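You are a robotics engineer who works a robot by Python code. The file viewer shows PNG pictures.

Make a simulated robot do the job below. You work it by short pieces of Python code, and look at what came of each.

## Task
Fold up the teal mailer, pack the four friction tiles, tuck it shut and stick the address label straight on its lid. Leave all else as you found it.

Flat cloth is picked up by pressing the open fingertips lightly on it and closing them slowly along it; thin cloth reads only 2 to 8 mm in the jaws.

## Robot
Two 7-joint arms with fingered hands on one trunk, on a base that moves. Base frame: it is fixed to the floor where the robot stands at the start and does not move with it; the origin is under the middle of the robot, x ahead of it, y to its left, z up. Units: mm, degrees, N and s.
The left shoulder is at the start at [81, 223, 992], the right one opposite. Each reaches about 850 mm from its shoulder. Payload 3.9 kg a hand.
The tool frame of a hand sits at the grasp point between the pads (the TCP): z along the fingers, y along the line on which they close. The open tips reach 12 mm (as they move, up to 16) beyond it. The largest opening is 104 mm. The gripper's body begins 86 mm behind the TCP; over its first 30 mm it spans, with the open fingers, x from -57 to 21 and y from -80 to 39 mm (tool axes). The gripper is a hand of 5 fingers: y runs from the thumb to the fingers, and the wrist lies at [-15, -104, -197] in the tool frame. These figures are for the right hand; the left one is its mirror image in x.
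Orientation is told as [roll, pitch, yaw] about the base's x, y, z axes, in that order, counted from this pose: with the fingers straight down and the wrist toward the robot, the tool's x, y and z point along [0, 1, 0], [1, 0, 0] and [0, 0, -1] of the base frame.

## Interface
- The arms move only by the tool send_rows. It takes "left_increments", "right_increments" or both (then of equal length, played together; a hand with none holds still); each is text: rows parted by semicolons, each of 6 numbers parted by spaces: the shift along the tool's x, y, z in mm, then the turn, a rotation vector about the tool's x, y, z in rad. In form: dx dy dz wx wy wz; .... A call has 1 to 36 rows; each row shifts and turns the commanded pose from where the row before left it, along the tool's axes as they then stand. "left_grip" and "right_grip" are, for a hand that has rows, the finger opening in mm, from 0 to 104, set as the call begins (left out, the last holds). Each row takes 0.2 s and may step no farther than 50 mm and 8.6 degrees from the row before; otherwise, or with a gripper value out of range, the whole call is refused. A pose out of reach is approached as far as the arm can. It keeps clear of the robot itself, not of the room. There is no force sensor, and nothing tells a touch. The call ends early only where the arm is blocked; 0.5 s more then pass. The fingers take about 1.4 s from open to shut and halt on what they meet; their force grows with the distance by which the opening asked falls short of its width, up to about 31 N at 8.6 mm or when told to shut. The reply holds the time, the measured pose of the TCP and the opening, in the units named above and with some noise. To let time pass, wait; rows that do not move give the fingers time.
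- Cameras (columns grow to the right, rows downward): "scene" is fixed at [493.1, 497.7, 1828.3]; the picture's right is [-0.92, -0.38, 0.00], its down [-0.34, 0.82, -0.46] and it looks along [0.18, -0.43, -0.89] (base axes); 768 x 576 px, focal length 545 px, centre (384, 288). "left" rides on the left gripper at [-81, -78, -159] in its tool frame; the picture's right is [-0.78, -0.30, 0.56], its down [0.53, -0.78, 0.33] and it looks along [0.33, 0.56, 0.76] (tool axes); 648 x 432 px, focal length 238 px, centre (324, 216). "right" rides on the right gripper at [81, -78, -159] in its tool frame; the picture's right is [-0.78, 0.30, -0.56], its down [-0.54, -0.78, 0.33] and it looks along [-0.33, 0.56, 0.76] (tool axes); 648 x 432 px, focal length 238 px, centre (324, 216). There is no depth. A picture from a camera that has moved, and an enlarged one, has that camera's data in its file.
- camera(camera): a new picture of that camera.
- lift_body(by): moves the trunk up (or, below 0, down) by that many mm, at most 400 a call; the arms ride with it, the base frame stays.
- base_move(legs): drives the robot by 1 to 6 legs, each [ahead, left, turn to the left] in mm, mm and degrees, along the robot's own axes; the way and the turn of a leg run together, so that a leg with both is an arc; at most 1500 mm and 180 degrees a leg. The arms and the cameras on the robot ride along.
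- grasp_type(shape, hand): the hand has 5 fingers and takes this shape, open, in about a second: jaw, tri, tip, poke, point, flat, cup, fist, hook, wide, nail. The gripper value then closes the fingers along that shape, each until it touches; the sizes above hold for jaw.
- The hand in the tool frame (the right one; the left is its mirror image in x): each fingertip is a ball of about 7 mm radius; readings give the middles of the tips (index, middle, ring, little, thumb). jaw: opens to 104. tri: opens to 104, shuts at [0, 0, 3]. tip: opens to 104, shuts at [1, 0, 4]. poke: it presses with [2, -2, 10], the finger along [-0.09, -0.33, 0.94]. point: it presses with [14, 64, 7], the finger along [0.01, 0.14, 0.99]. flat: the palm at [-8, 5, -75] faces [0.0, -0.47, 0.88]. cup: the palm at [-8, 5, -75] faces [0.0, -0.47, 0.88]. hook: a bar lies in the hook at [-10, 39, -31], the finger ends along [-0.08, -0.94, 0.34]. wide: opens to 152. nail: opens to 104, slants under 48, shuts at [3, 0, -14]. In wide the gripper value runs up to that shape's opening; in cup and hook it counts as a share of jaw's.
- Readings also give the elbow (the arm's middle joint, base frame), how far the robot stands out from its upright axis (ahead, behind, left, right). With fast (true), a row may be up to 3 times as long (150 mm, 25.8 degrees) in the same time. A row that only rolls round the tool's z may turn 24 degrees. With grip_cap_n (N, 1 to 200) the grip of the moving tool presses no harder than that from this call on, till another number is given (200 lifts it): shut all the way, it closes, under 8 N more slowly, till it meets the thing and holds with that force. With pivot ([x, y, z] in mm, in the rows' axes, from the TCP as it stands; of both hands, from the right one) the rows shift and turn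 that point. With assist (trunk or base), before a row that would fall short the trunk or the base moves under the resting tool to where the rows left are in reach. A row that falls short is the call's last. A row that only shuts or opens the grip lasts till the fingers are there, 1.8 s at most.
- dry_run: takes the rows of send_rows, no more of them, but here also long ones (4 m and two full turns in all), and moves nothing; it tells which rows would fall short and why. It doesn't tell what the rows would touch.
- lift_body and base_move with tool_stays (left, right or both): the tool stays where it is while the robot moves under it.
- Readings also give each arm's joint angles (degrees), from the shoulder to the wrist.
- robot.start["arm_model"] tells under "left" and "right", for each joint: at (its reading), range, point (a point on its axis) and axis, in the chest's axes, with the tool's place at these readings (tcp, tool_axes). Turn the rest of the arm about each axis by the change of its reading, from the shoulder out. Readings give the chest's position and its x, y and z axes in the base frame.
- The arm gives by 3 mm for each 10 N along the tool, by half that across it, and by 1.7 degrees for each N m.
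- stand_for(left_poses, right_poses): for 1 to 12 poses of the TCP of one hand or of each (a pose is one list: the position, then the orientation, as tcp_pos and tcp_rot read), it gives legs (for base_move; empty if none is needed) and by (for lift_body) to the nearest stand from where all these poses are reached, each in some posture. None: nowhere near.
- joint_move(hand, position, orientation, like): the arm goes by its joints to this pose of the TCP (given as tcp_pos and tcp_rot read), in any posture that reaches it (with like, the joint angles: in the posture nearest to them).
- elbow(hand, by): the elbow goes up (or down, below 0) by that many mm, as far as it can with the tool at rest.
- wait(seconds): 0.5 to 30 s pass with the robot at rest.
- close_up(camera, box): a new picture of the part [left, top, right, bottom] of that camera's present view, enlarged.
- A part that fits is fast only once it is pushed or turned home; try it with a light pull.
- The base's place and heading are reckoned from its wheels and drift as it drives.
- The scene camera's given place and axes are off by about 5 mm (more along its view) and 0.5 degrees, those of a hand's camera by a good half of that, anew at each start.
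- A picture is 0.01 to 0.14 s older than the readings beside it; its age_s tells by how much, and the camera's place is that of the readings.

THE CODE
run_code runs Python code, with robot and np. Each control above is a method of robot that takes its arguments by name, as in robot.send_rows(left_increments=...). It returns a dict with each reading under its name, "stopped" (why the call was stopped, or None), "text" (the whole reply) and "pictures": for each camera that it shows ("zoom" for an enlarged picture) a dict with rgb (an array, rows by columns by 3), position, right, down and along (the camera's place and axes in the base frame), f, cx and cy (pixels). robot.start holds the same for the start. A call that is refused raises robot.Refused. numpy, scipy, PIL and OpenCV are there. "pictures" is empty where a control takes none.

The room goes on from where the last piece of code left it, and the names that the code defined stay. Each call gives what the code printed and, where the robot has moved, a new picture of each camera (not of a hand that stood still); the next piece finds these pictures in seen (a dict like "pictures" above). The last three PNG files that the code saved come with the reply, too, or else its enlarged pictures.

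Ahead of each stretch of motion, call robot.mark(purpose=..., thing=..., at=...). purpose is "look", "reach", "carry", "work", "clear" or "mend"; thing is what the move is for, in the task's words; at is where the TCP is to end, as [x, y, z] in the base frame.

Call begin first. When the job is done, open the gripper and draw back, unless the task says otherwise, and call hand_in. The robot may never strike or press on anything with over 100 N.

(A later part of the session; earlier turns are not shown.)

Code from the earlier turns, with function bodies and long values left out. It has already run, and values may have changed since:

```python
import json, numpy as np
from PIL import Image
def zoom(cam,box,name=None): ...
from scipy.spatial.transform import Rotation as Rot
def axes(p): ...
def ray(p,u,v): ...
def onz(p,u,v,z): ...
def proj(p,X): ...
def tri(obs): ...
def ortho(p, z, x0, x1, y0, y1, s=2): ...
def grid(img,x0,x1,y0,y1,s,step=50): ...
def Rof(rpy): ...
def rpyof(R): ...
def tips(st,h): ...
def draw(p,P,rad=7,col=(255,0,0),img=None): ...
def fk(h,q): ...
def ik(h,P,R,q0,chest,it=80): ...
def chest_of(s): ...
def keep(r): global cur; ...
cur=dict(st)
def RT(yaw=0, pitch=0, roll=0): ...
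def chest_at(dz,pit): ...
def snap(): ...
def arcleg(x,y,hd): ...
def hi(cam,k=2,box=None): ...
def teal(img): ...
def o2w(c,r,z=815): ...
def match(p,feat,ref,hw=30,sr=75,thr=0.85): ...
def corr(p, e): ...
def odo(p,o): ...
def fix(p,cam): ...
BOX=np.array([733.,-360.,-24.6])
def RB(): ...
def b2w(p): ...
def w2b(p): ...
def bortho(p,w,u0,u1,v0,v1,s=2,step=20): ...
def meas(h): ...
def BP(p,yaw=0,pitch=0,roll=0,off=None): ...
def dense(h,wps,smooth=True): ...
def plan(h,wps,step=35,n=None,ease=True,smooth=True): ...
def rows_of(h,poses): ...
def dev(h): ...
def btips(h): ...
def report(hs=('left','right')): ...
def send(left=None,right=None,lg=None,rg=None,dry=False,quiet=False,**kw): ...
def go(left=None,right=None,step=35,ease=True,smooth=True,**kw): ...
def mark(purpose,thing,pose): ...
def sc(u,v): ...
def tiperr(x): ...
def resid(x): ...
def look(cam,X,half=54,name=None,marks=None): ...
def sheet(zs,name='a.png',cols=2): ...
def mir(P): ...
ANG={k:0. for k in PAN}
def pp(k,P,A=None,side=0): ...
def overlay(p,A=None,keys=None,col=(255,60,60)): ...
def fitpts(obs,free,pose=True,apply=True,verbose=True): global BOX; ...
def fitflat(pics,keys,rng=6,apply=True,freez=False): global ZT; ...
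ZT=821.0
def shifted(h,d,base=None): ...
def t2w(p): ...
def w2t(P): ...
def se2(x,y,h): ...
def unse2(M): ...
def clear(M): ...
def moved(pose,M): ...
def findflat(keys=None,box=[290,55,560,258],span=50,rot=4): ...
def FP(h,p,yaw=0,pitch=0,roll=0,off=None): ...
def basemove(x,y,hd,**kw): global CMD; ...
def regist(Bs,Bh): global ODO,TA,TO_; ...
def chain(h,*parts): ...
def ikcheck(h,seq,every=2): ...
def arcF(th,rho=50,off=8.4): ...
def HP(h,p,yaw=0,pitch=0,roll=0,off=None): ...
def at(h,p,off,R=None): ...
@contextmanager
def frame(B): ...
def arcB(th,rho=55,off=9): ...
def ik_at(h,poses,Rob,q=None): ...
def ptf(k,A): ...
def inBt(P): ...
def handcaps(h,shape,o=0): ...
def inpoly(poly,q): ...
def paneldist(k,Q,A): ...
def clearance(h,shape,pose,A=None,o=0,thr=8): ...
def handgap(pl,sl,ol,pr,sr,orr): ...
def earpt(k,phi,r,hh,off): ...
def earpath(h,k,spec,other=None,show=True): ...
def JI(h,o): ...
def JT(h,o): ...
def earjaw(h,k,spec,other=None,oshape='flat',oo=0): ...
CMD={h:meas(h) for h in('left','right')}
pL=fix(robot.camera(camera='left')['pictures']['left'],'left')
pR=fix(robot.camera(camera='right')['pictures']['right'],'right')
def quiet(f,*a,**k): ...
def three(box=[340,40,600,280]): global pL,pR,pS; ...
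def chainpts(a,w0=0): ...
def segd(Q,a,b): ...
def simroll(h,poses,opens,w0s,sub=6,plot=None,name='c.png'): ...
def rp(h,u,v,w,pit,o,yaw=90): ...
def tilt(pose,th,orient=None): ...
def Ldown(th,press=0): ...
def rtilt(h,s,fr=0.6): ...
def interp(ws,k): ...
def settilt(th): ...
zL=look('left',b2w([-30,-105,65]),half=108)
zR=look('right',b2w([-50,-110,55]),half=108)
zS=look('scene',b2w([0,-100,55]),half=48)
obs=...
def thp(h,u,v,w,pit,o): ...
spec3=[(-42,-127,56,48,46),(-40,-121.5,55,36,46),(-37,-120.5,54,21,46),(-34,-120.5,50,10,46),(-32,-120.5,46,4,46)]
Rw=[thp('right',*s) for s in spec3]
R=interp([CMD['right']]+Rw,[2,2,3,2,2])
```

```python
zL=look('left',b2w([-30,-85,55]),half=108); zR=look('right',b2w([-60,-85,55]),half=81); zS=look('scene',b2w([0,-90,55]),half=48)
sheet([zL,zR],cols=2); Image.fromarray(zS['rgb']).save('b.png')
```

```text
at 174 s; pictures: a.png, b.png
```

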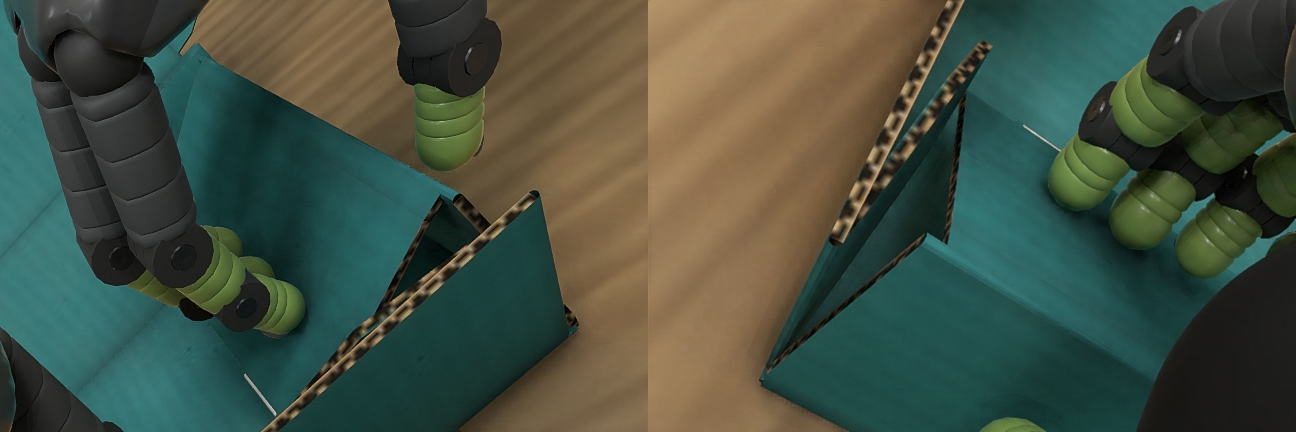

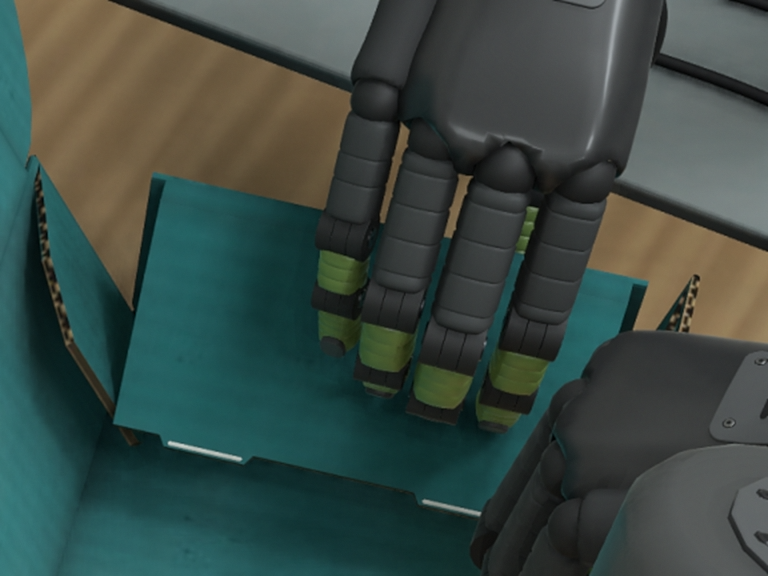

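```python
ANG.update(B=56,F=80,oR=49,sR=22,iR=22,eFR=88,eBR=78)
Rw=[thp('right',-34,-123,56,14,46),thp('right',-35,-132,78,24,46),thp('right',-34,-146,112,24,46),thp('right',-26,-140,146,14,46)]
Rh=HP('right',[8,-52,95],80,0); Rp=HP('right',[10,-48,3],80,0)
R=interp([CMD['right']]+Rw+[Rh],[2,2,2,2,4])
for p in R[-6:]+[Rp]: print(w2b(p[0]).round(),clearance('right','jaw',p,o=46),handgap(CMD['left'],'jaw',0,p,'jaw',46))
mark('mend','teal mailer, right side wall',Rh)
send(None,R)
three()
```

```text
[ -31. -116.  146.] ['iR:thb 4'] (77, 'palm', 'idx')
[ -26. -111.  156.] [] (78, 'palm', 'idx')
[ -20. -102.  153.] [] (72, 'palm', 'idx')
[-12. -89. 143.] [] (63, 'palm', 'idx')
[ -3. -72. 124.] [] (55, 'palm', 'idx')
[  8. -52.  95.] [] (53, 'idx', 'idx')
[ 10. -48.   3.] ['base:thb -8', 'table:idx -8'] (44, 'idx', 'palm')
right tcp [  6.8 -53.   95.7] dev [-1.2 -1.   0.7] [-0.2  0.   0.2] open 46.2 idx [  5.9 -22.6  91.7] thb [  1.7 -83.8  92.7] q [76, 22, -57, 77, 91, -83, -43] elb [376, -693, 1025]
at 177 s; pictures: scene, right, a.png, b.png
```

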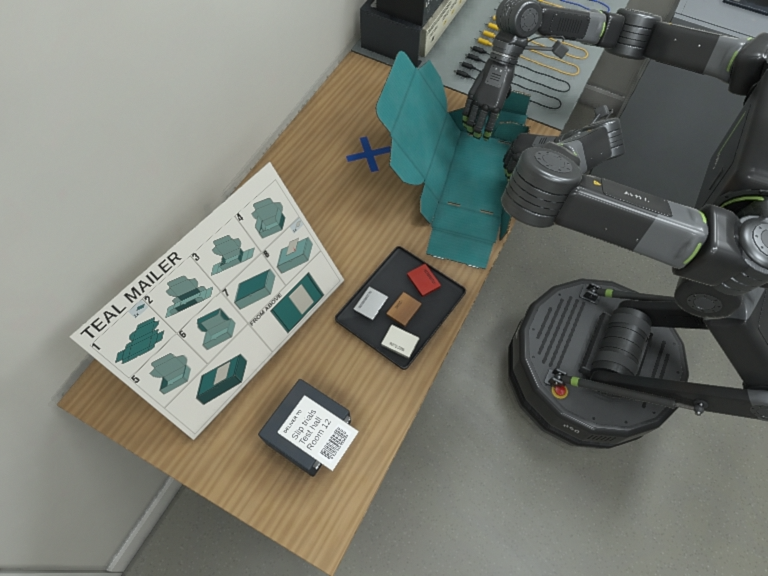

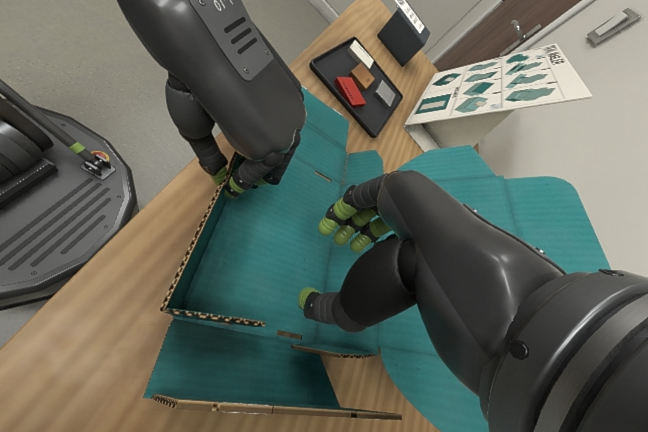

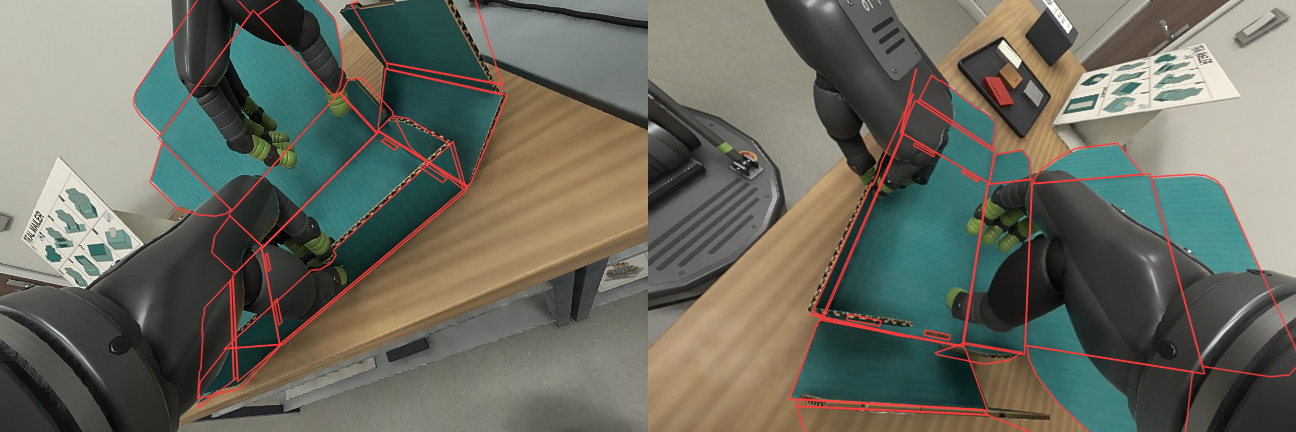

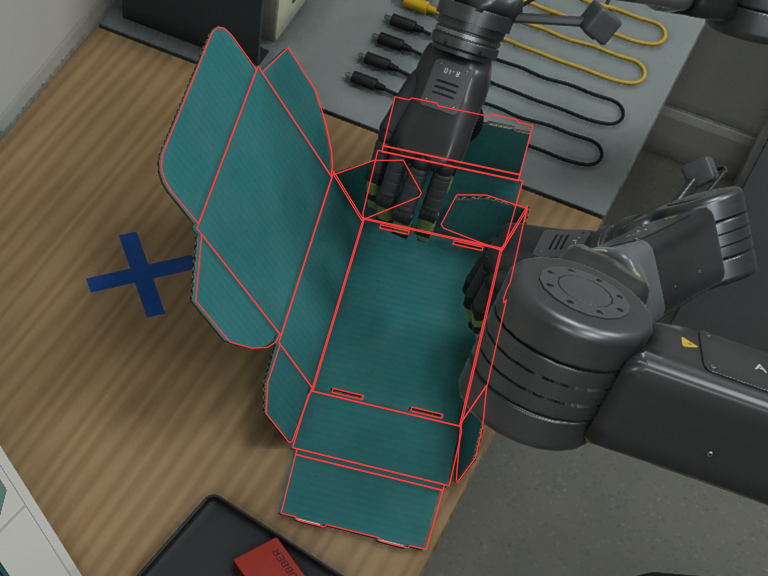

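```python
zR=look('right',b2w([-5,-120,50]),half=144); zL=look('left',b2w([-10,-125,60]),half=120)
ANG.update(sR=26,iR=26,eFR=92,eBR=82)
sheet([zL,zR,overlay(zL),overlay(zR)],cols=2)
```

```text
at 177 s; pictures: a.png
```

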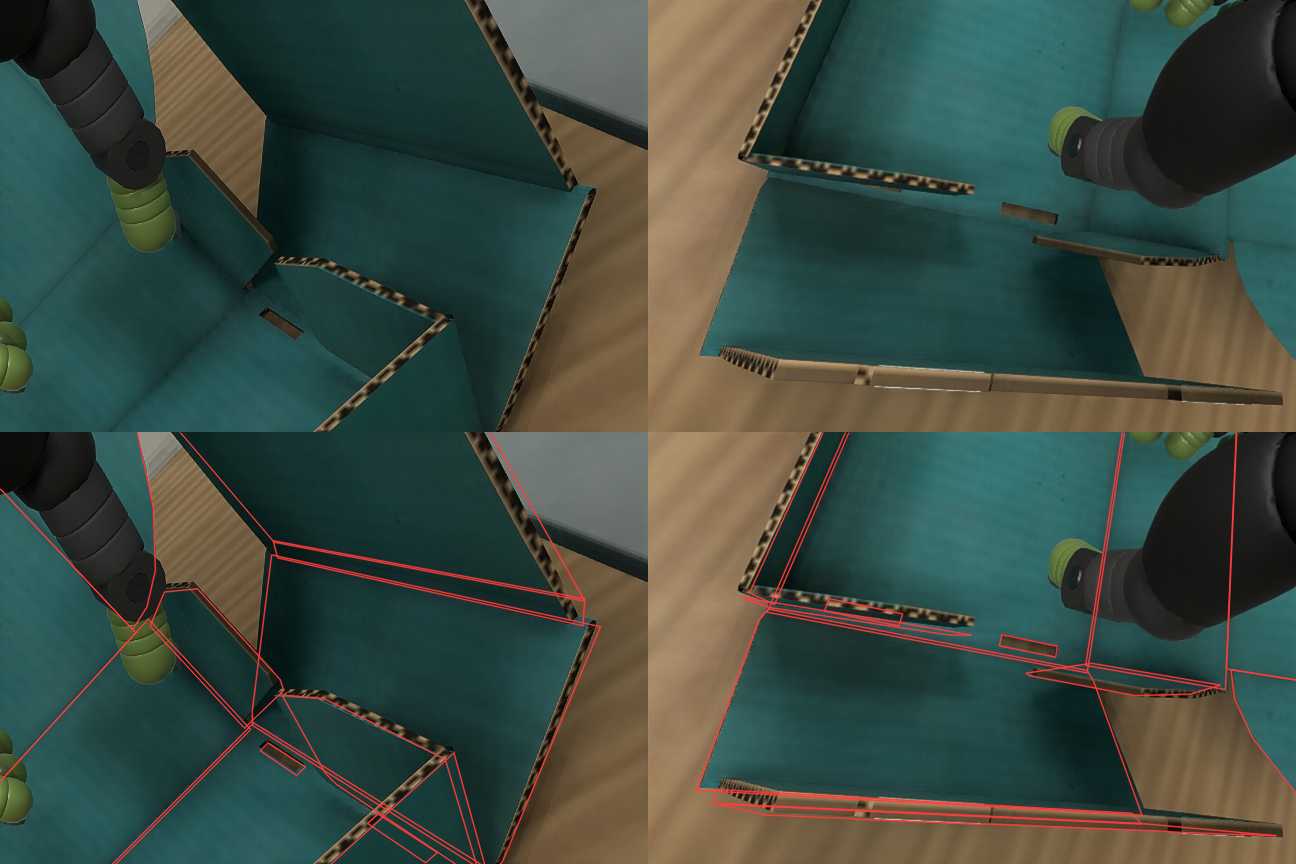

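```python
ANG.update(sR=27,iR=27,eFR=93,eBR=81,eBL=-3,eFL=-5)
Rp=HP('right',[8,-42,4.5],80,0)
specBL=[(-3,56,100,38,24,66,45,-14),(-3,56,57,36,22,66,45,-14),(-2,57,55,35,8,66,45,-14),(22,61,51,33,8,66,42,-14),(48,63,46,30,9,66,38,-10),(74,62,43,26,10,66,33,-2),(100,57,42,23,8,66,28,4),(122,53,42,22,7,66,22,9),(136,51,42,22,6,66,18,10)]
E=earjaw('left','eBL',specBL,Rp,'jaw',46)
ikcheck('left',E,1)
for p in E: print(w2b(p[0]).round(), w2b(p[0]+p[1]@JI('left',66)).round(), w2b(p[0]+p[1]@np.array([43,40,-12])).round())
tray=np.array([(703,-98,ZT),(530,-52,ZT)]); print(w2b(tray).round())
```

```text
-3 [117. 209.  17.] thumb [ 66. 268.  37.] [] (206, 'idx', 'lit')
-3 [112. 166.  17.] thumb [ 61. 225.  38.] ['eBL:idx 0'] (163, 'idx', 'lit')
-2 [ 99. 165.  25.] thumb [ 48. 224.  46.] ['eBL:idx -8'] (159, 'idx', 'lit')
22 [ 77. 160.  36.] thumb [ 23. 217.  56.] ['eBL:idx -8'] (151, 'idx', 'lit')
48 [ 60. 147.  41.] thumb [  1. 201.  56.] ['eBL:idx -9'] (139, 'idx', 'lit')
74 [ 49. 131.  42.] thumb [-15. 181.  46.] ['eBL:idx -7'] (125, 'idx', 'mid')
100 [ 48. 111.  44.] thumb [-21. 154.  39.] ['eBL:idx -1'] (105, 'idx', 'mid')
122 [53. 94. 43.] thumb [-19. 129.  31.] ['eBL:idx -2'] (89, 'idx', 'ring')
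136 [59. 84. 40.] thumb [-15. 114.  26.] ['eBL:idx -3'] (80, 'idx', 'ring')
0 [97, 50, -102, 84, 92, -57, 0] 0 0 [383, 103, 1120]
1 [89, 46, -89, 85, 83, -63, 6] 0 0 [397, 84, 1090]
2 [85, 48, -83, 89, 80, -67, 8] 0 0 [391, 91, 1080]
3 [84, 49, -80, 96, 77, -70, 16] 0 0 [384, 99, 1078]
4 [82, 51, -79, 104, 70, -69, 27] 0 0 [375, 108, 1072]
5 [78, 53, -77, 113, 58, -65, 42] 0 0 [363, 117, 1058]
6 [74, 51, -76, 118, 45, -67, 54] 0 0 [367, 108, 1042]
7 [71, 47, -76, 119, 33, -72, 65] 0 0 [376, 91, 1023]
8 [70, 43, -76, 118, 29, -76, 69] 0 0 [386, 74, 1014]
[ 94. 240.  30.] [117. 209.  17.] [154. 241.  32.]
[ 90. 197.  31.] [112. 166.  17.] [150. 198.  33.]
[ 76. 196.  39.] [ 99. 165.  25.] [136. 197.  41.]
[ 53. 190.  49.] [ 77. 160.  36.] [113. 194.  51.]
[ 33. 176.  52.] [ 60. 147.  41.] [ 92. 184.  57.]
[ 19. 158.  48.] [ 49. 131.  42.] [ 77. 172.  58.]
[ 15. 135.  45.] [ 48. 111.  44.] [ 70. 154.  60.]
[ 18. 114.  40.] [53. 94. 43.] [ 69. 140.  58.]
[ 23. 102.  37.] [59. 84. 40.] [ 72. 131.  55.]
[[141. 253.   0.]
 [-26. 317.   0.]]
at 177 s; pictures: none, as the robot has not moved
```

```python
specBL[0]=(-3,56,98,42,22,66,45,-14); E=quiet(earjaw,'left','eBL',specBL)
l1=shifted('left',[-6,2,50]); l2=HP('left',[-40,110,112],15,4); l3=HP('left',[55,225,70],38,-10)
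Lq=[CMD['left']]*3+plan('left',[l1,l2,l3,E[0],E[1]],n=19)
R=plan('right',[Rp],n=6)
for p in Lq[3:]: print(w2b(p[0]).round(),clearance('left','jaw',p,o=66,thr=10),handgap(p,'jaw',66,Rp,'jaw',46)[0])
mark('reach','teal mailer, left back ear',E[1])
send(Lq,R,lg=66); print(cur['left_fingertips'],cur['right_fingertips'])
three()
```

```text
[-79.   7.  61.] [] 26
[-81.   8.  80.] [] 30
[-82.   9.  91.] [] 34
[-79.  18.  98.] [] 37
[-72.  37. 104.] [] 45
[-61.  63. 108.] [] 61
[-49.  91. 111.] [] 84
[-38. 115. 112.] [] 104
[-24. 137. 110.] [] 122
[ -9. 160. 104.] [] 141
[  7. 181.  97.] [] 159
[ 24. 200.  88.] [] 175
[ 40. 215.  79.] [] 186
[ 55. 225.  70.] [] 192
[ 74. 232.  55.] [] 198
[ 91. 237.  40.] [] 203
[ 95. 237.  34.] [] 203
[ 93. 222.  32.] ['eBL:idx 9'] 188
[ 90. 197.  31.] ['eBL:idx 0', 'table:idx 10'] 163
left tcp [ 88.8 196.9  30.8] dev [-0.8  0.1 -0. ] [-0.2  0.1  0.2] open 65.0 idx [111.3 166.5  17.7] thb [ 59.9 225.3  38.1] q [106, 44, -115, 86, 96, -50, 7] elb [404, 76, 1154]
right tcp [  8.9 -41.5  12.9] dev [0.9 0.5 8.4] [-0.1 -0.2  0.2] open 45.9 idx [  8.2 -13.3   9.6] thb [  3.5 -73.5  10.3] q [68, 21, -60, 75, 87, -75, -48] elb [362, -685, 986]
[[-5.7, 39.4, 3.8], [11.4, 39.6, 4.1], [26.8, 39.7, -0.1], [42.0, 41.3, -11.9], [-0.2, -41.1, 2.7]] [[5.5, 27.7, 3.2], [-11.2, 28.7, 3.0], [-27.6, 30.8, 0.4], [-43.1, 31.6, -12.3], [-0.1, -32.4, 2.7]]
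at 182 s; pictures: scene, right, left, a.png, b.png
```

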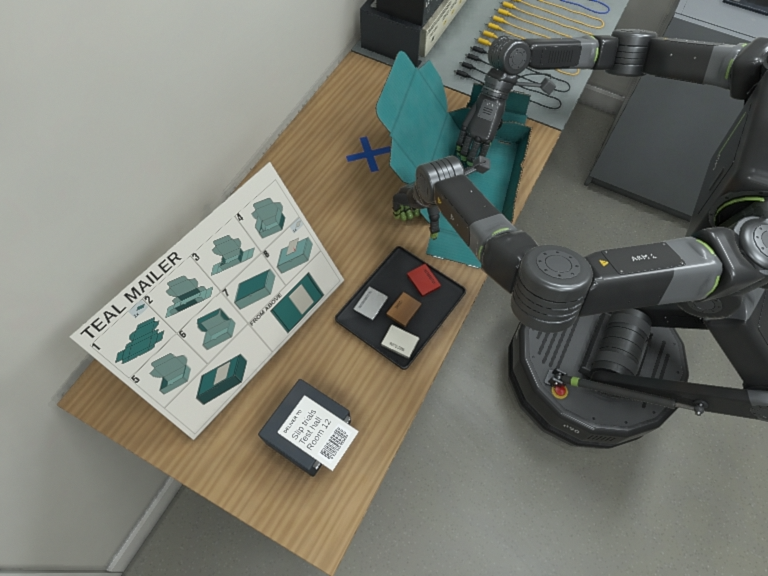

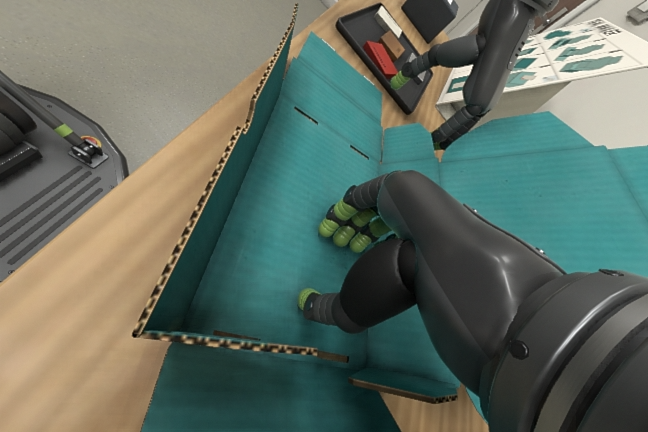

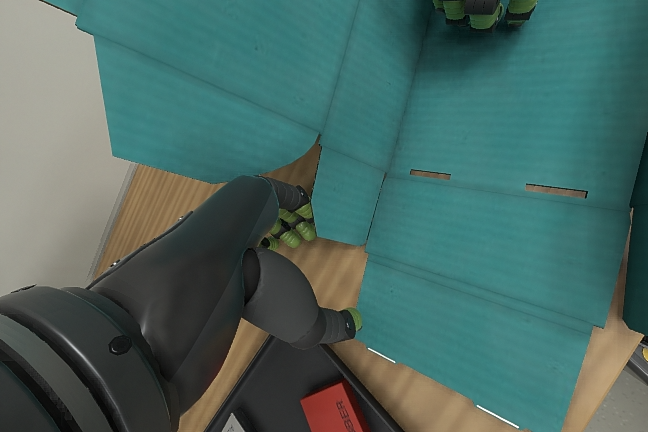

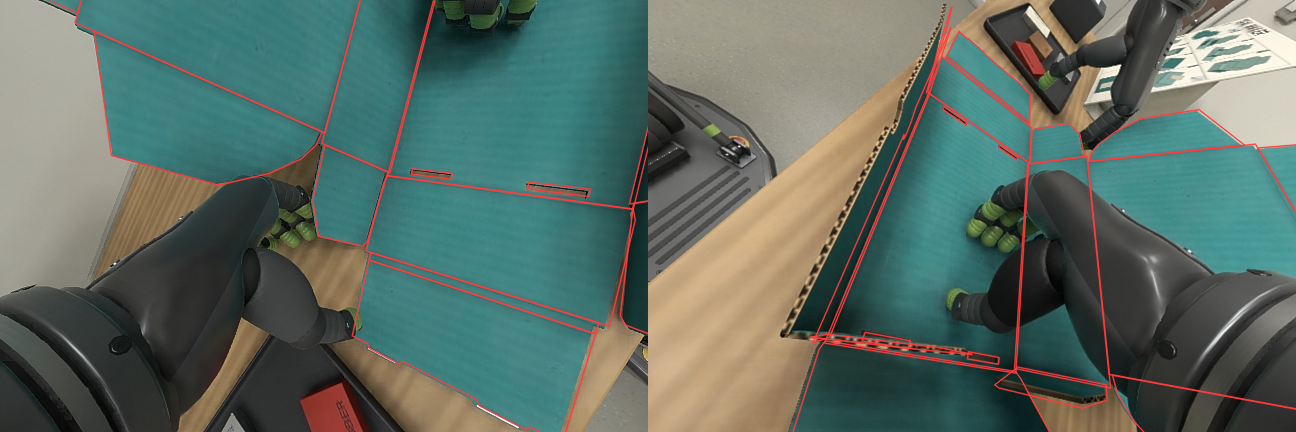

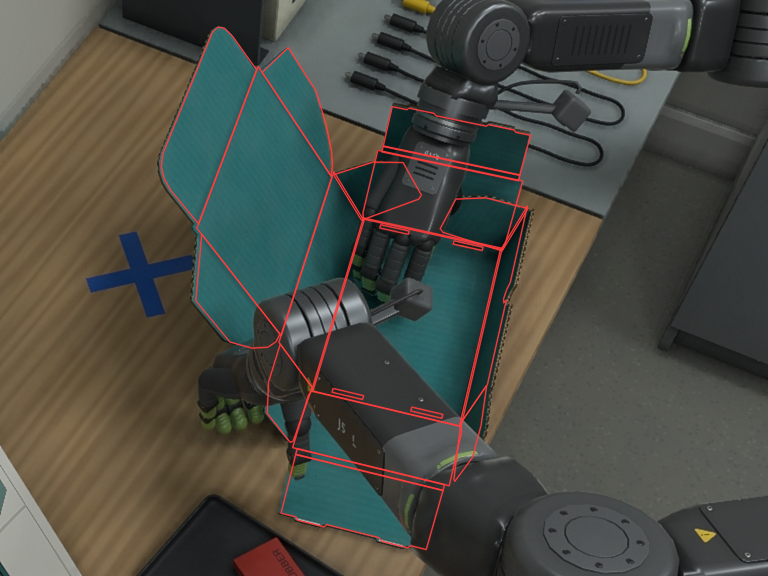

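```python
obs=[(pR,(137,334),'F',(-138.3,-110),0),(pR,(316,352),'eFR',(-120.5,-177),0),(pR,(248,126),'F',(-138.3,-11),0),(pR,(306,116),'base',(-37.75,106.7),1),(pR,(359,153),'base',(37.75,106.7),1),(pR,(333,357),'base',(37.75,-106.7),1),
(pL,(431,174),'base',(37.75,106.7),1),(pL,(557,191),'base',(-37.75,106.7),1),(pL,(603,327),'oL',(-73,180.3),1),(pL,(112,155),'dL',(251.5,159.7),1),(pL,(320,145),'B',(139,110),1),(pR,(456,398),'B',(139,-110),0),(pR,(352,380),'eBR',(77.5,-177),0)]
fitpts(obs,['F','B','eFR','eBR','lid'])
sheet([overlay(pL),overlay(pR)],cols=2)
```

```text
{'F': np.float64(78.0), 'B': np.float64(52.6), 'eFR': np.float64(94.1), 'eBR': np.float64(85.9), 'lid': np.float64(2.7)} box [ 585.8 -364.3    4.7] shift [-2.1 -0.1 -1.1] res [1.0, -0.6, -0.2, -0.0, -1.0, 0.2, 1.5, -0.3, 1.7, 0.1, -1.3, 0.9, 0.3, -0.7, 0.1, -0.4, 1.3, 0.5, 0.9, -2.8, 0.3, -2.4, 1.8, -5.2, 0.3, 0.0]
at 182 s; pictures: a.png
```

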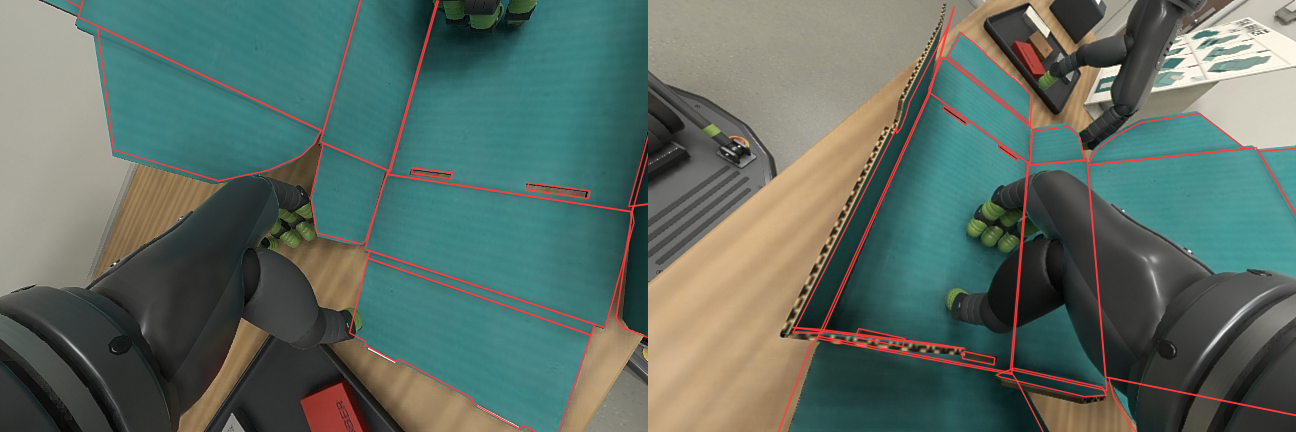

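```python
BOX[:]=[587.2,-364.3,5.5]; ANG.update(B=55,lid=-2,eBR=82,F=77.5)
E=quiet(earjaw,'left','eBL',specBL)
Lq=interp([CMD['left']]+E[2:],[1,2,2,2,2,2,2])
mark('work','teal mailer, left back ear',E[-1])
send(Lq,None); print(cur['left_fingertips'])
ANG.update(eBL=136,B=51)
three()
```

```text
left tcp [ 23.6 102.2  37.5] dev [0.8 0.2 0.9] [ 0.1 -0.   0. ] open 66.4 idx [60.  85.3 40.7] thb [-14.5 114.4  27.7] q [102, 42, -114, 118, 34, -62, 92] elb [413, 62, 1136]
[[-4.8, 39.8, 3.8], [11.4, 39.6, 4.1], [26.8, 39.7, -0.1], [42.0, 41.3, -11.9], [-0.2, -41.1, 2.7]]
at 186 s; pictures: scene, left, a.png, b.png
```

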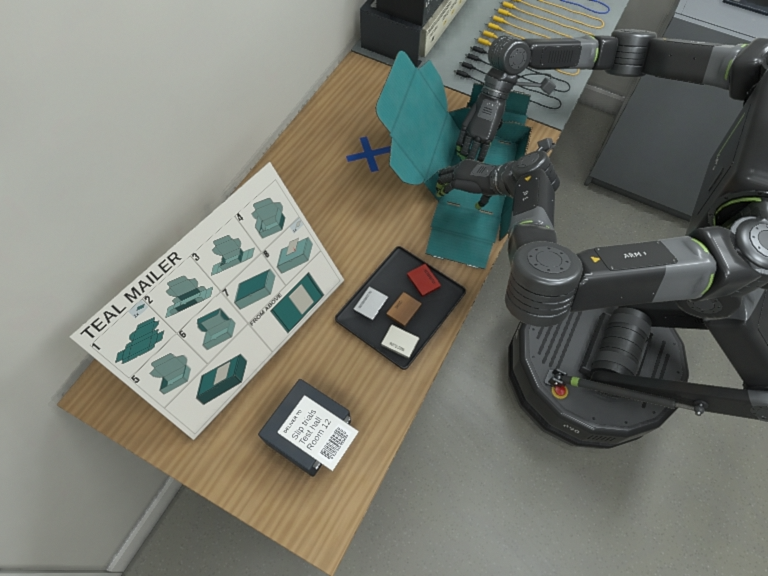

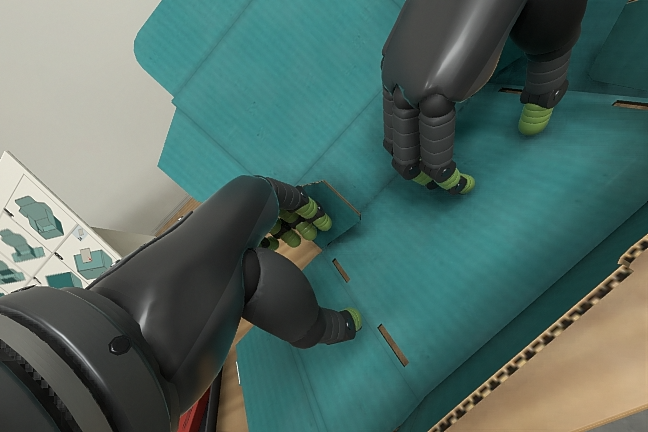

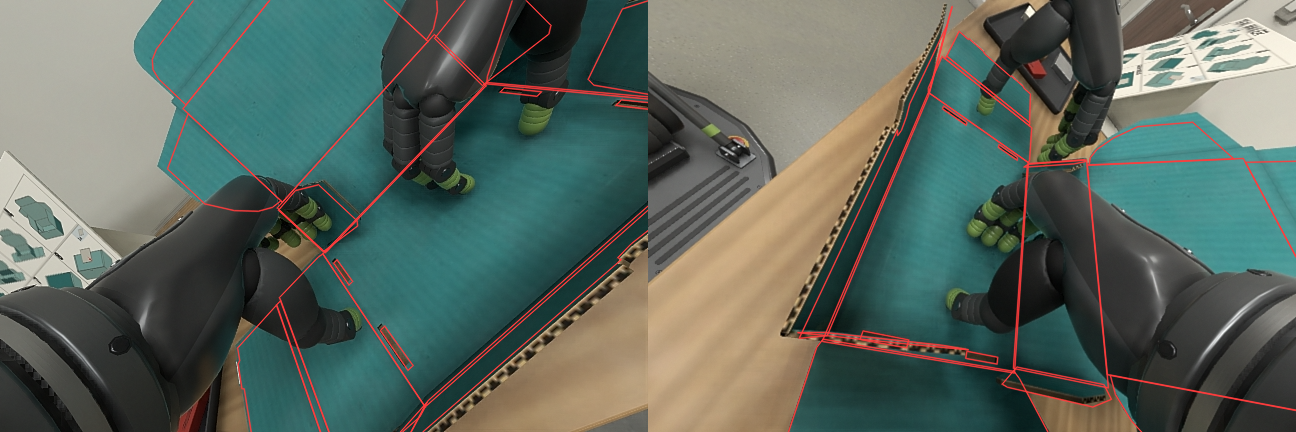

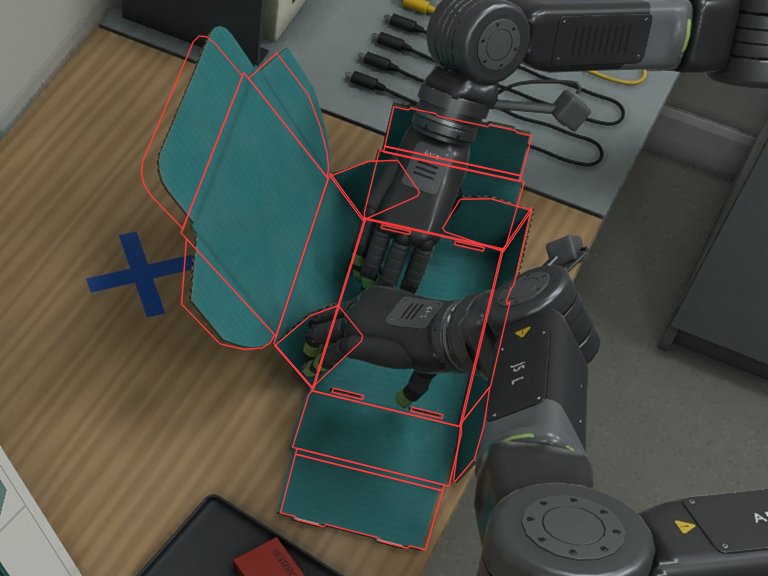

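```python
ANG.update(B=55,eBL=70)
def aboutB(pose,th):
    c=b2w([71.3,0,1.4]); ax=RB()@np.array([0,1.,0]); Q=Rot.from_rotvec(np.radians(th)*ax).as_matrix(); return c+Q@(pose[0]-c),Q@pose[1]
def rollv(pose,th):
    ax=RB()@np.array([0,1.,0]); return pose[0],Rot.from_rotvec(np.radians(th)*ax).as_matrix()@pose[1]
Lfin=rollv(HP('left',[21,110,37],90,0),-26); Lst=aboutB(Lfin,35)
print(w2b(Lst[0]).round())
l1=HP('left',[26,112,72],28,8); l2=rollv(HP('left',[36,120,104],58,4),3); l3=shifted('left',[0,5,36],Lst)
Lq=plan('left',[l1,l2,l3,Lst],n=14)
for p in Lq: print(w2b(p[0]).round(),w2b(p[0]+p[1]@JI('left',66)).round(),clearance('left','jaw',p,o=66,thr=8),handgap(p,'jaw',66,CMD['right'],'jaw',46))
for th in(35,20,10,0):
    A=dict(ANG); A.update(B=90-th,eBL=90); p=aboutB(Lfin,th); print(th,clearance('left','jaw',p,A,o=3,thr=12), clearance('right','jaw',CMD['right'],A,o=46,thr=12))
ikcheck('left',Lq+[aboutB(Lfin,t) for t in(20,10,0)],2)
```

```text
[ 51. 110.  59.]
[ 24. 107.  56.] [59. 86. 58.] ['eBL:ring -4'] (84, 'idx', 'lit')
[ 26. 112.  71.] [59. 88. 72.] ['eBL:ring -2'] (88, 'idx', 'lit')
[ 27. 114.  80.] [58. 87. 81.] ['eBL:ring 5'] (89, 'idx', 'lit')
[ 29. 116.  89.] [57. 87. 89.] [] (91, 'idx', 'lit')
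[ 31. 118.  96.] [56. 86. 96.] [] (93, 'idx', 'lit')
[ 33. 120. 102.] [ 54.  85. 100.] [] (94, 'idx', 'palm')
[ 36. 120. 104.] [ 52.  83. 102.] [] (92, 'idx', 'palm')
[ 39. 120. 104.] [ 51.  81. 101.] [] (89, 'idx', 'palm')
[ 43. 119. 103.] [ 50.  79. 100.] [] (87, 'idx', 'palm')
[ 46. 118. 101.] [49. 77. 98.] [] (85, 'idx', 'palm')
[ 49. 117.  99.] [47. 76. 96.] [] (83, 'idx', 'palm')
[ 50. 116.  97.] [45. 75. 94.] [] (81, 'idx', 'palm')
[ 51. 114.  88.] [44. 74. 85.] [] (77, 'mid', 'lit')
[ 51. 110.  59.] [44. 70. 56.] [] (67, 'idx', 'ring')
35 ['B:lit 9', 'lid:lit 9', 'eBL:ring -0', 'dL:lit 10'] ['base:thb -8', 'iR:wrist 7', 'table:idx -7']
20 ['B:lit 9', 'lid:lit 9', 'eBL:ring -0', 'dL:lit 10'] ['base:thb -8', 'B:lit 12', 'iR:wrist 7', 'table:idx -7']
10 ['B:lit 9', 'lid:lit 9', 'eBL:ring -0', 'dL:lit 10'] ['base:thb -8', 'B:lit 9', 'lid:palm 10', 'iR:wrist 7', 'table:idx -7']
0 ['B:lit 9', 'lid:lit 9', 'eBL:idx -0', 'dL:lit 10'] ['base:thb -8', 'B:palm -1', 'lid:palm -2', 'iR:wrist 7', 'table:idx -7']
0 [91, 47, -96, 118, 38, -64, 74] 0 0 [395, 88, 1094]
2 [88, 50, -87, 116, 51, -60, 54] 0 0 [381, 104, 1089]
4 [87, 52, -82, 111, 67, -56, 31] 0 0 [376, 110, 1087]
6 [85, 50, -77, 102, 84, -58, 6] 0 0 [381, 103, 1081]
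8 [82, 46, -71, 92, 96, -65, -16] 0 0 [394, 84, 1067]
10 [81, 40, -67, 81, 103, -74, -32] 0 0 [411, 57, 1057]
12 [80, 36, -65, 74, 105, -80, -42] 0 0 [420, 37, 1049]
14 [73, 43, -66, 92, 91, -65, -38] 0 0 [393, 72, 1029]
16 [67, 50, -68, 111, 66, -53, -28] 0 0 [362, 104, 1016]
at 186 s; pictures: none, as the robot has not moved
```

```python
Lq=plan('left',[l1,l2,l3,shifted('left',[0,2,14],Lst)],n=13)+[shifted('left',[0,1,5],Lst),Lst]
mark('reach','teal mailer, left back ear',Lst)
send(Lq,None); print(cur['left_fingertips'])
three()
```

```text
left tcp [ 52.5 109.8  59.5] dev [ 1.9 -0.2  0.1] [-0.1 -0.1  0.1] open 64.6 idx [45.4 69.7 57.2] thb [ 51.8 150.9  56.8] q [97, 38, -102, 74, 130, -61, -52] elb [425, 44, 1123]
[[-6.7, 40.1, 3.4], [12.1, 40.5, 4.5], [26.8, 39.7, -0.1], [42.0, 41.3, -11.9], [-0.2, -41.1, 2.7]]
at 190 s; pictures: scene, left, a.png, b.png
```

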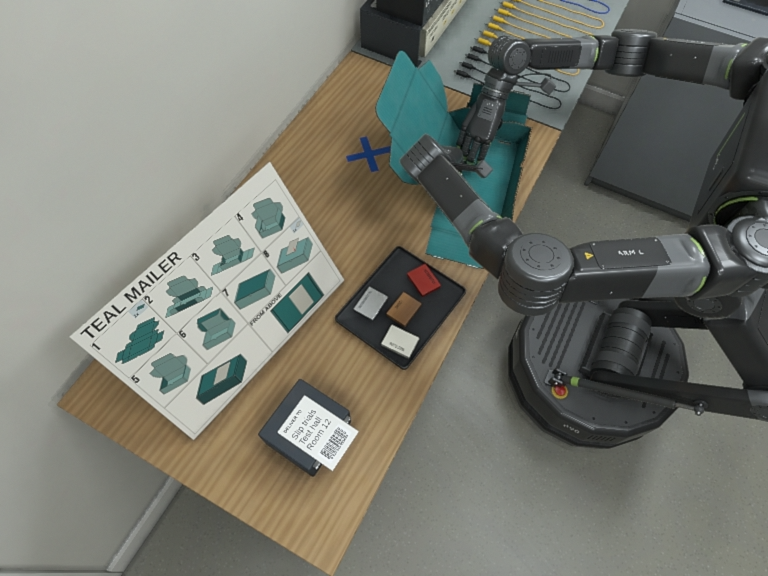

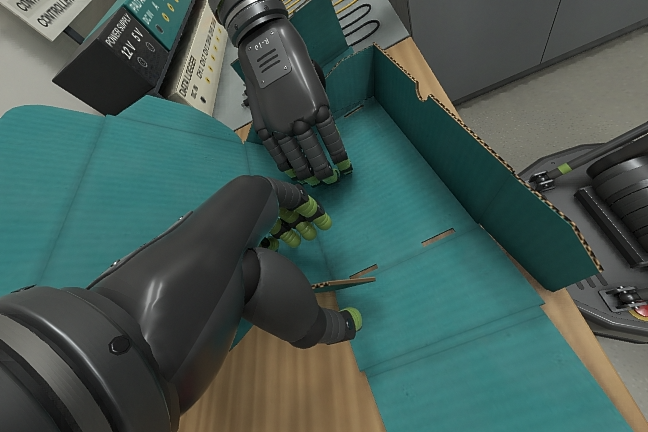

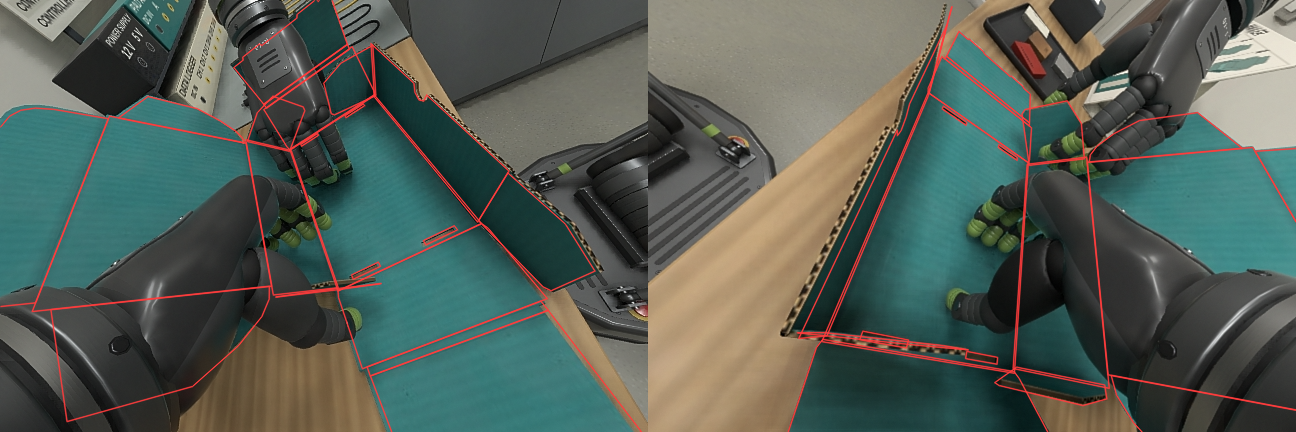

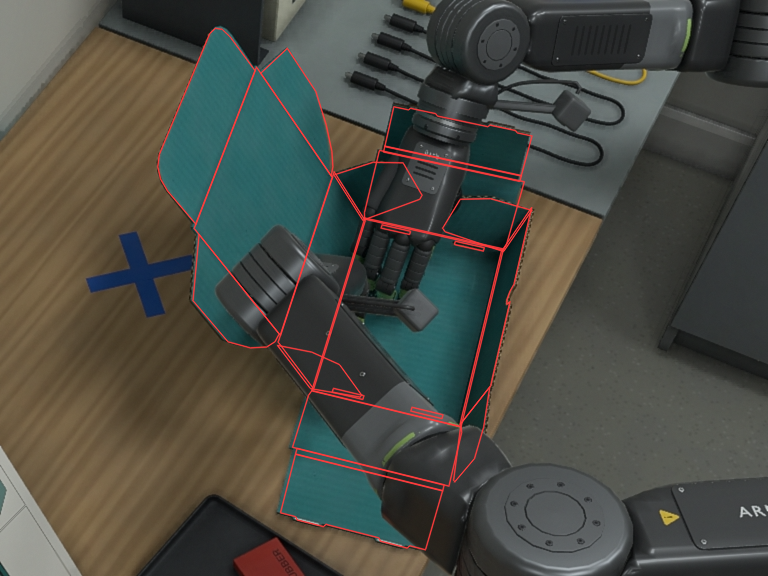

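```python
ANG.update(eBL=72)
mark('work','teal mailer, back wall',Lfin)
send([CMD['left']],None,lg=0); ft=np.array(cur['left_fingertips']); print(ft.tolist())
assert ft[0,1]-ft[4,1]<16
Lend=shifted('left',[0,0,-2],aboutB(Lfin,-1))
Lq=interp([Lst]+[aboutB(Lfin,t) for t in(26,17,8,2)]+[Lend],[2,2,2,2,2])
r0=HP('right',[-2,-44,50],84,0); r1=HP('right',[-8,-62,130],88,8); r2=HP('right',[-8,-130,168],90,28); r3=rp('right',-12,-172,150,46,42); r4=rp('right',-12,-170,106,50,42)
R=[CMD['right']]*3+plan('right',[r0,r1,r2,r3,r4],n=15)
for i,p in enumerate(R):
    A=dict(ANG); A.update(B=[59,64,68,73,78,82,85,88,90,91][min(i,9)],eBL=90); print(i,w2b(p[0]).round(),clearance('right','jaw',p,A,o=44,thr=10),handgap(Lq[min(i,9)],'jaw',3,p,'jaw',44)[0])
ikcheck('right',R,3)
```

```text
left tcp [ 52.3 109.5  59.5] dev [ 1.8 -0.5  0.1] [-0.1 -0.1  0. ] open 4.4 idx [ 46.1 106.   57.9] thb [ 52.5 120.9  57.5] q [97, 38, -102, 74, 130, -61, -52] elb [425, 44, 1123]
[[-5.9, 3.5, 2.5], [11.5, 4.2, 3.8], [27.9, 4.8, 1.1], [42.3, 41.8, -12.9], [0.5, -11.4, 1.9]]
0 [  9. -42.   4.] ['base:thb -8', 'iR:wrist 7', 'table:idx -7'] 84
1 [  9. -42.   4.] ['base:thb -8', 'iR:wrist 7', 'table:idx -7'] 83
2 [  9. -42.   4.] ['base:thb -8', 'iR:wrist 7', 'table:idx -7'] 82
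3 [  3. -42.  24.] ['base:idx 9'] 76
4 [ -1. -43.  43.] [] 74
5 [ -3. -46.  66.] [] 76
6 [ -6. -50.  92.] [] 82
7 [ -7. -57. 118.] [] 95
8 [ -8. -66. 136.] [] 109
9 [ -9. -83. 151.] [] 132
10 [  -8. -105.  163.] [] 159
11 [  -8. -127.  168.] [] 183
12 [  -8. -150.  165.] [] 205
13 [  -7. -174.  155.] [] 226
14 [  -6. -190.  142.] [] 240
15 [  -6. -194.  129.] [] 242
16 [  -6. -194.  110.] [] 239
17 [  -6. -191.   87.] [] 235
0 [69, 21, -63, 73, 89, -73, -49] 0 0 [361, -684, 988]
3 [72, 22, -64, 75, 92, -74, -49] 0 0 [364, -691, 1001]
6 [77, 25, -62, 77, 101, -79, -50] 0 0 [367, -706, 1031]
9 [77, 29, -54, 74, 112, -84, -58] 0 0 [356, -727, 1035]
12 [70, 31, -40, 62, 122, -93, -71] 0 0 [339, -738, 1008]
15 [65, 27, -29, 45, 124, -103, -83] 0 0 [337, -722, 983]
17 [63, 24, -26, 37, 121, -106, -90] 0 0 [340, -705, 968]
at 193 s; pictures: scene, left
```

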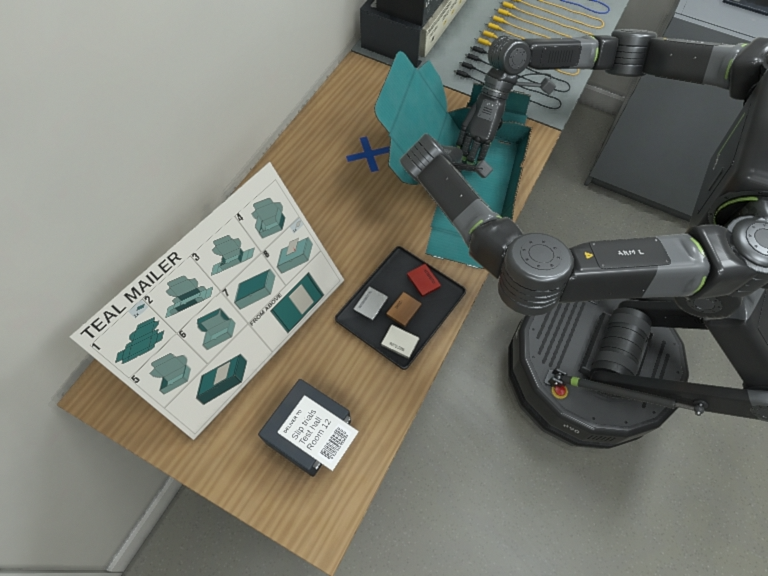

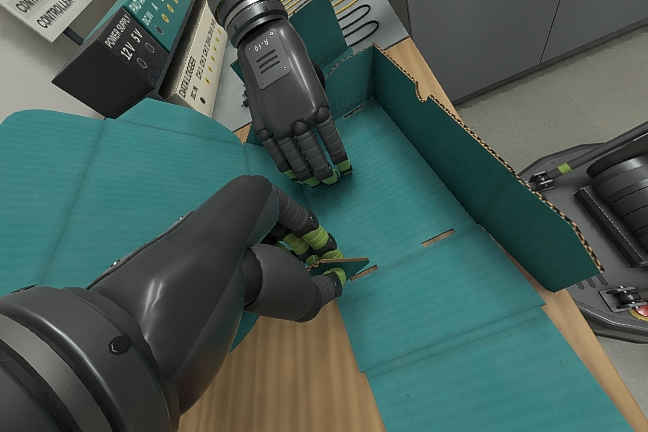

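```python
r3=rp('right',-12,-172,150,42,42,yaw=84); r4=rp('right',-12,-170,106,46,42,yaw=84)
R=[CMD['right']]*3+plan('right',[r0,r1,r2,r3,r4],n=16)
send(Lq,R,rg=42); print(cur['left_fingertips'],cur['right_fingertips'])
ANG.update(B=90,eBL=86)
three()
```

```text
left tcp [ 21.5 110.5  35.4] dev [1.1 0.5 1.3] [0.  0.1 0. ] open 0.3 idx [ 17.5 106.7  30.4] thb [ 21.6 118.8  33.3] q [104, 50, -116, 112, 66, -28, -10] elb [387, 99, 1142]
right tcp [  -8.7 -193.5   90. ] dev [-0.3 -0.6  1.4] [-0.1 -0.1  0.1] open 42.8 idx [ -12.8 -170.9  107. ] thb [ -10.2 -211.1   68. ] q [57, 31, -30, 54, 125, -94, -84] elb [308, -742, 953]
[[-5.8, 3.8, 2.7], [9.3, 2.7, 2.9], [27.1, 1.3, -1.0], [42.9, 41.3, -12.1], [-0.8, -8.3, 1.9]] [[6.4, 27.5, 4.0], [-10.6, 28.5, 3.6], [-27.3, 28.6, 1.3], [-42.6, 31.0, -11.9], [-0.3, -28.1, 2.6]]
at 197 s; pictures: scene, right, left, a.png, b.png
```

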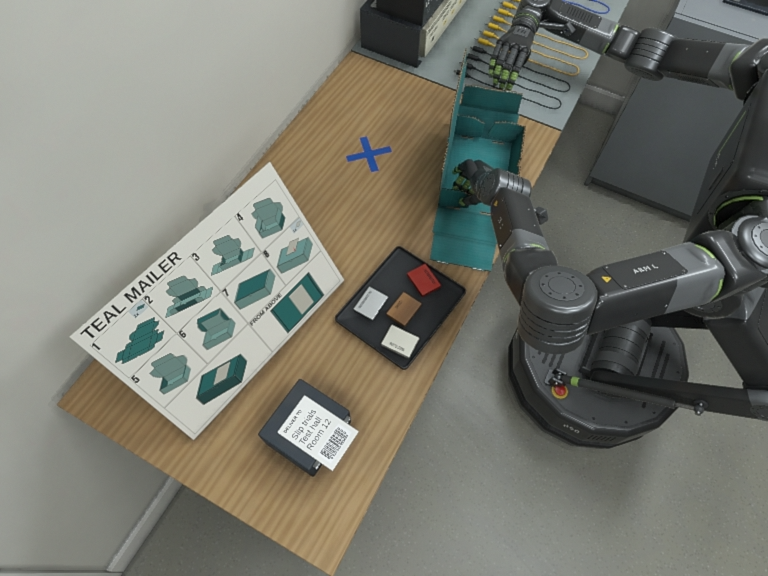

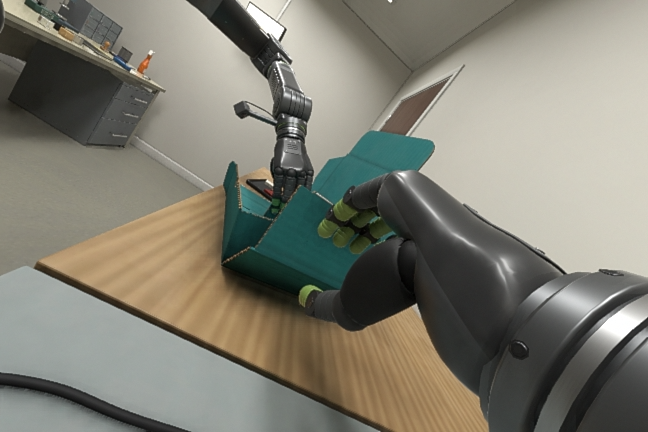

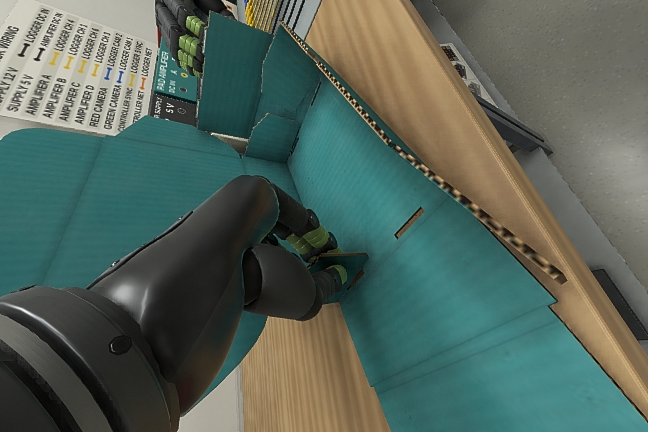

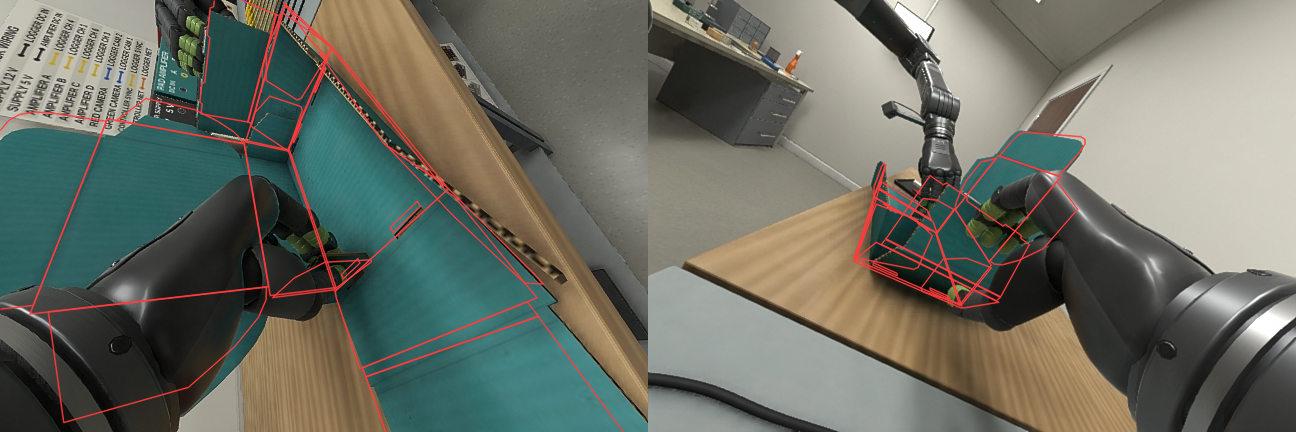

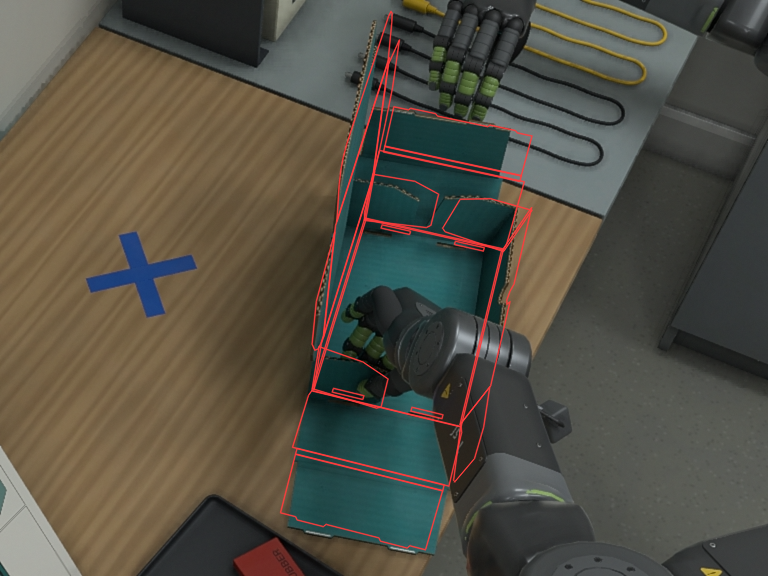

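```python
zS=look('scene',b2w([0,-90,45]),half=56); zL=look('left',b2w([10,-110,50]),half=90); zL2=look('left',b2w([10,110,10]),half=75); zR=look('right',b2w([-50,-120,45]),half=96)
sheet([zL,zL2,zR],cols=2); Image.fromarray(zS['rgb']).save('b.png')
```

```text
at 197 s; pictures: a.png, b.png
```

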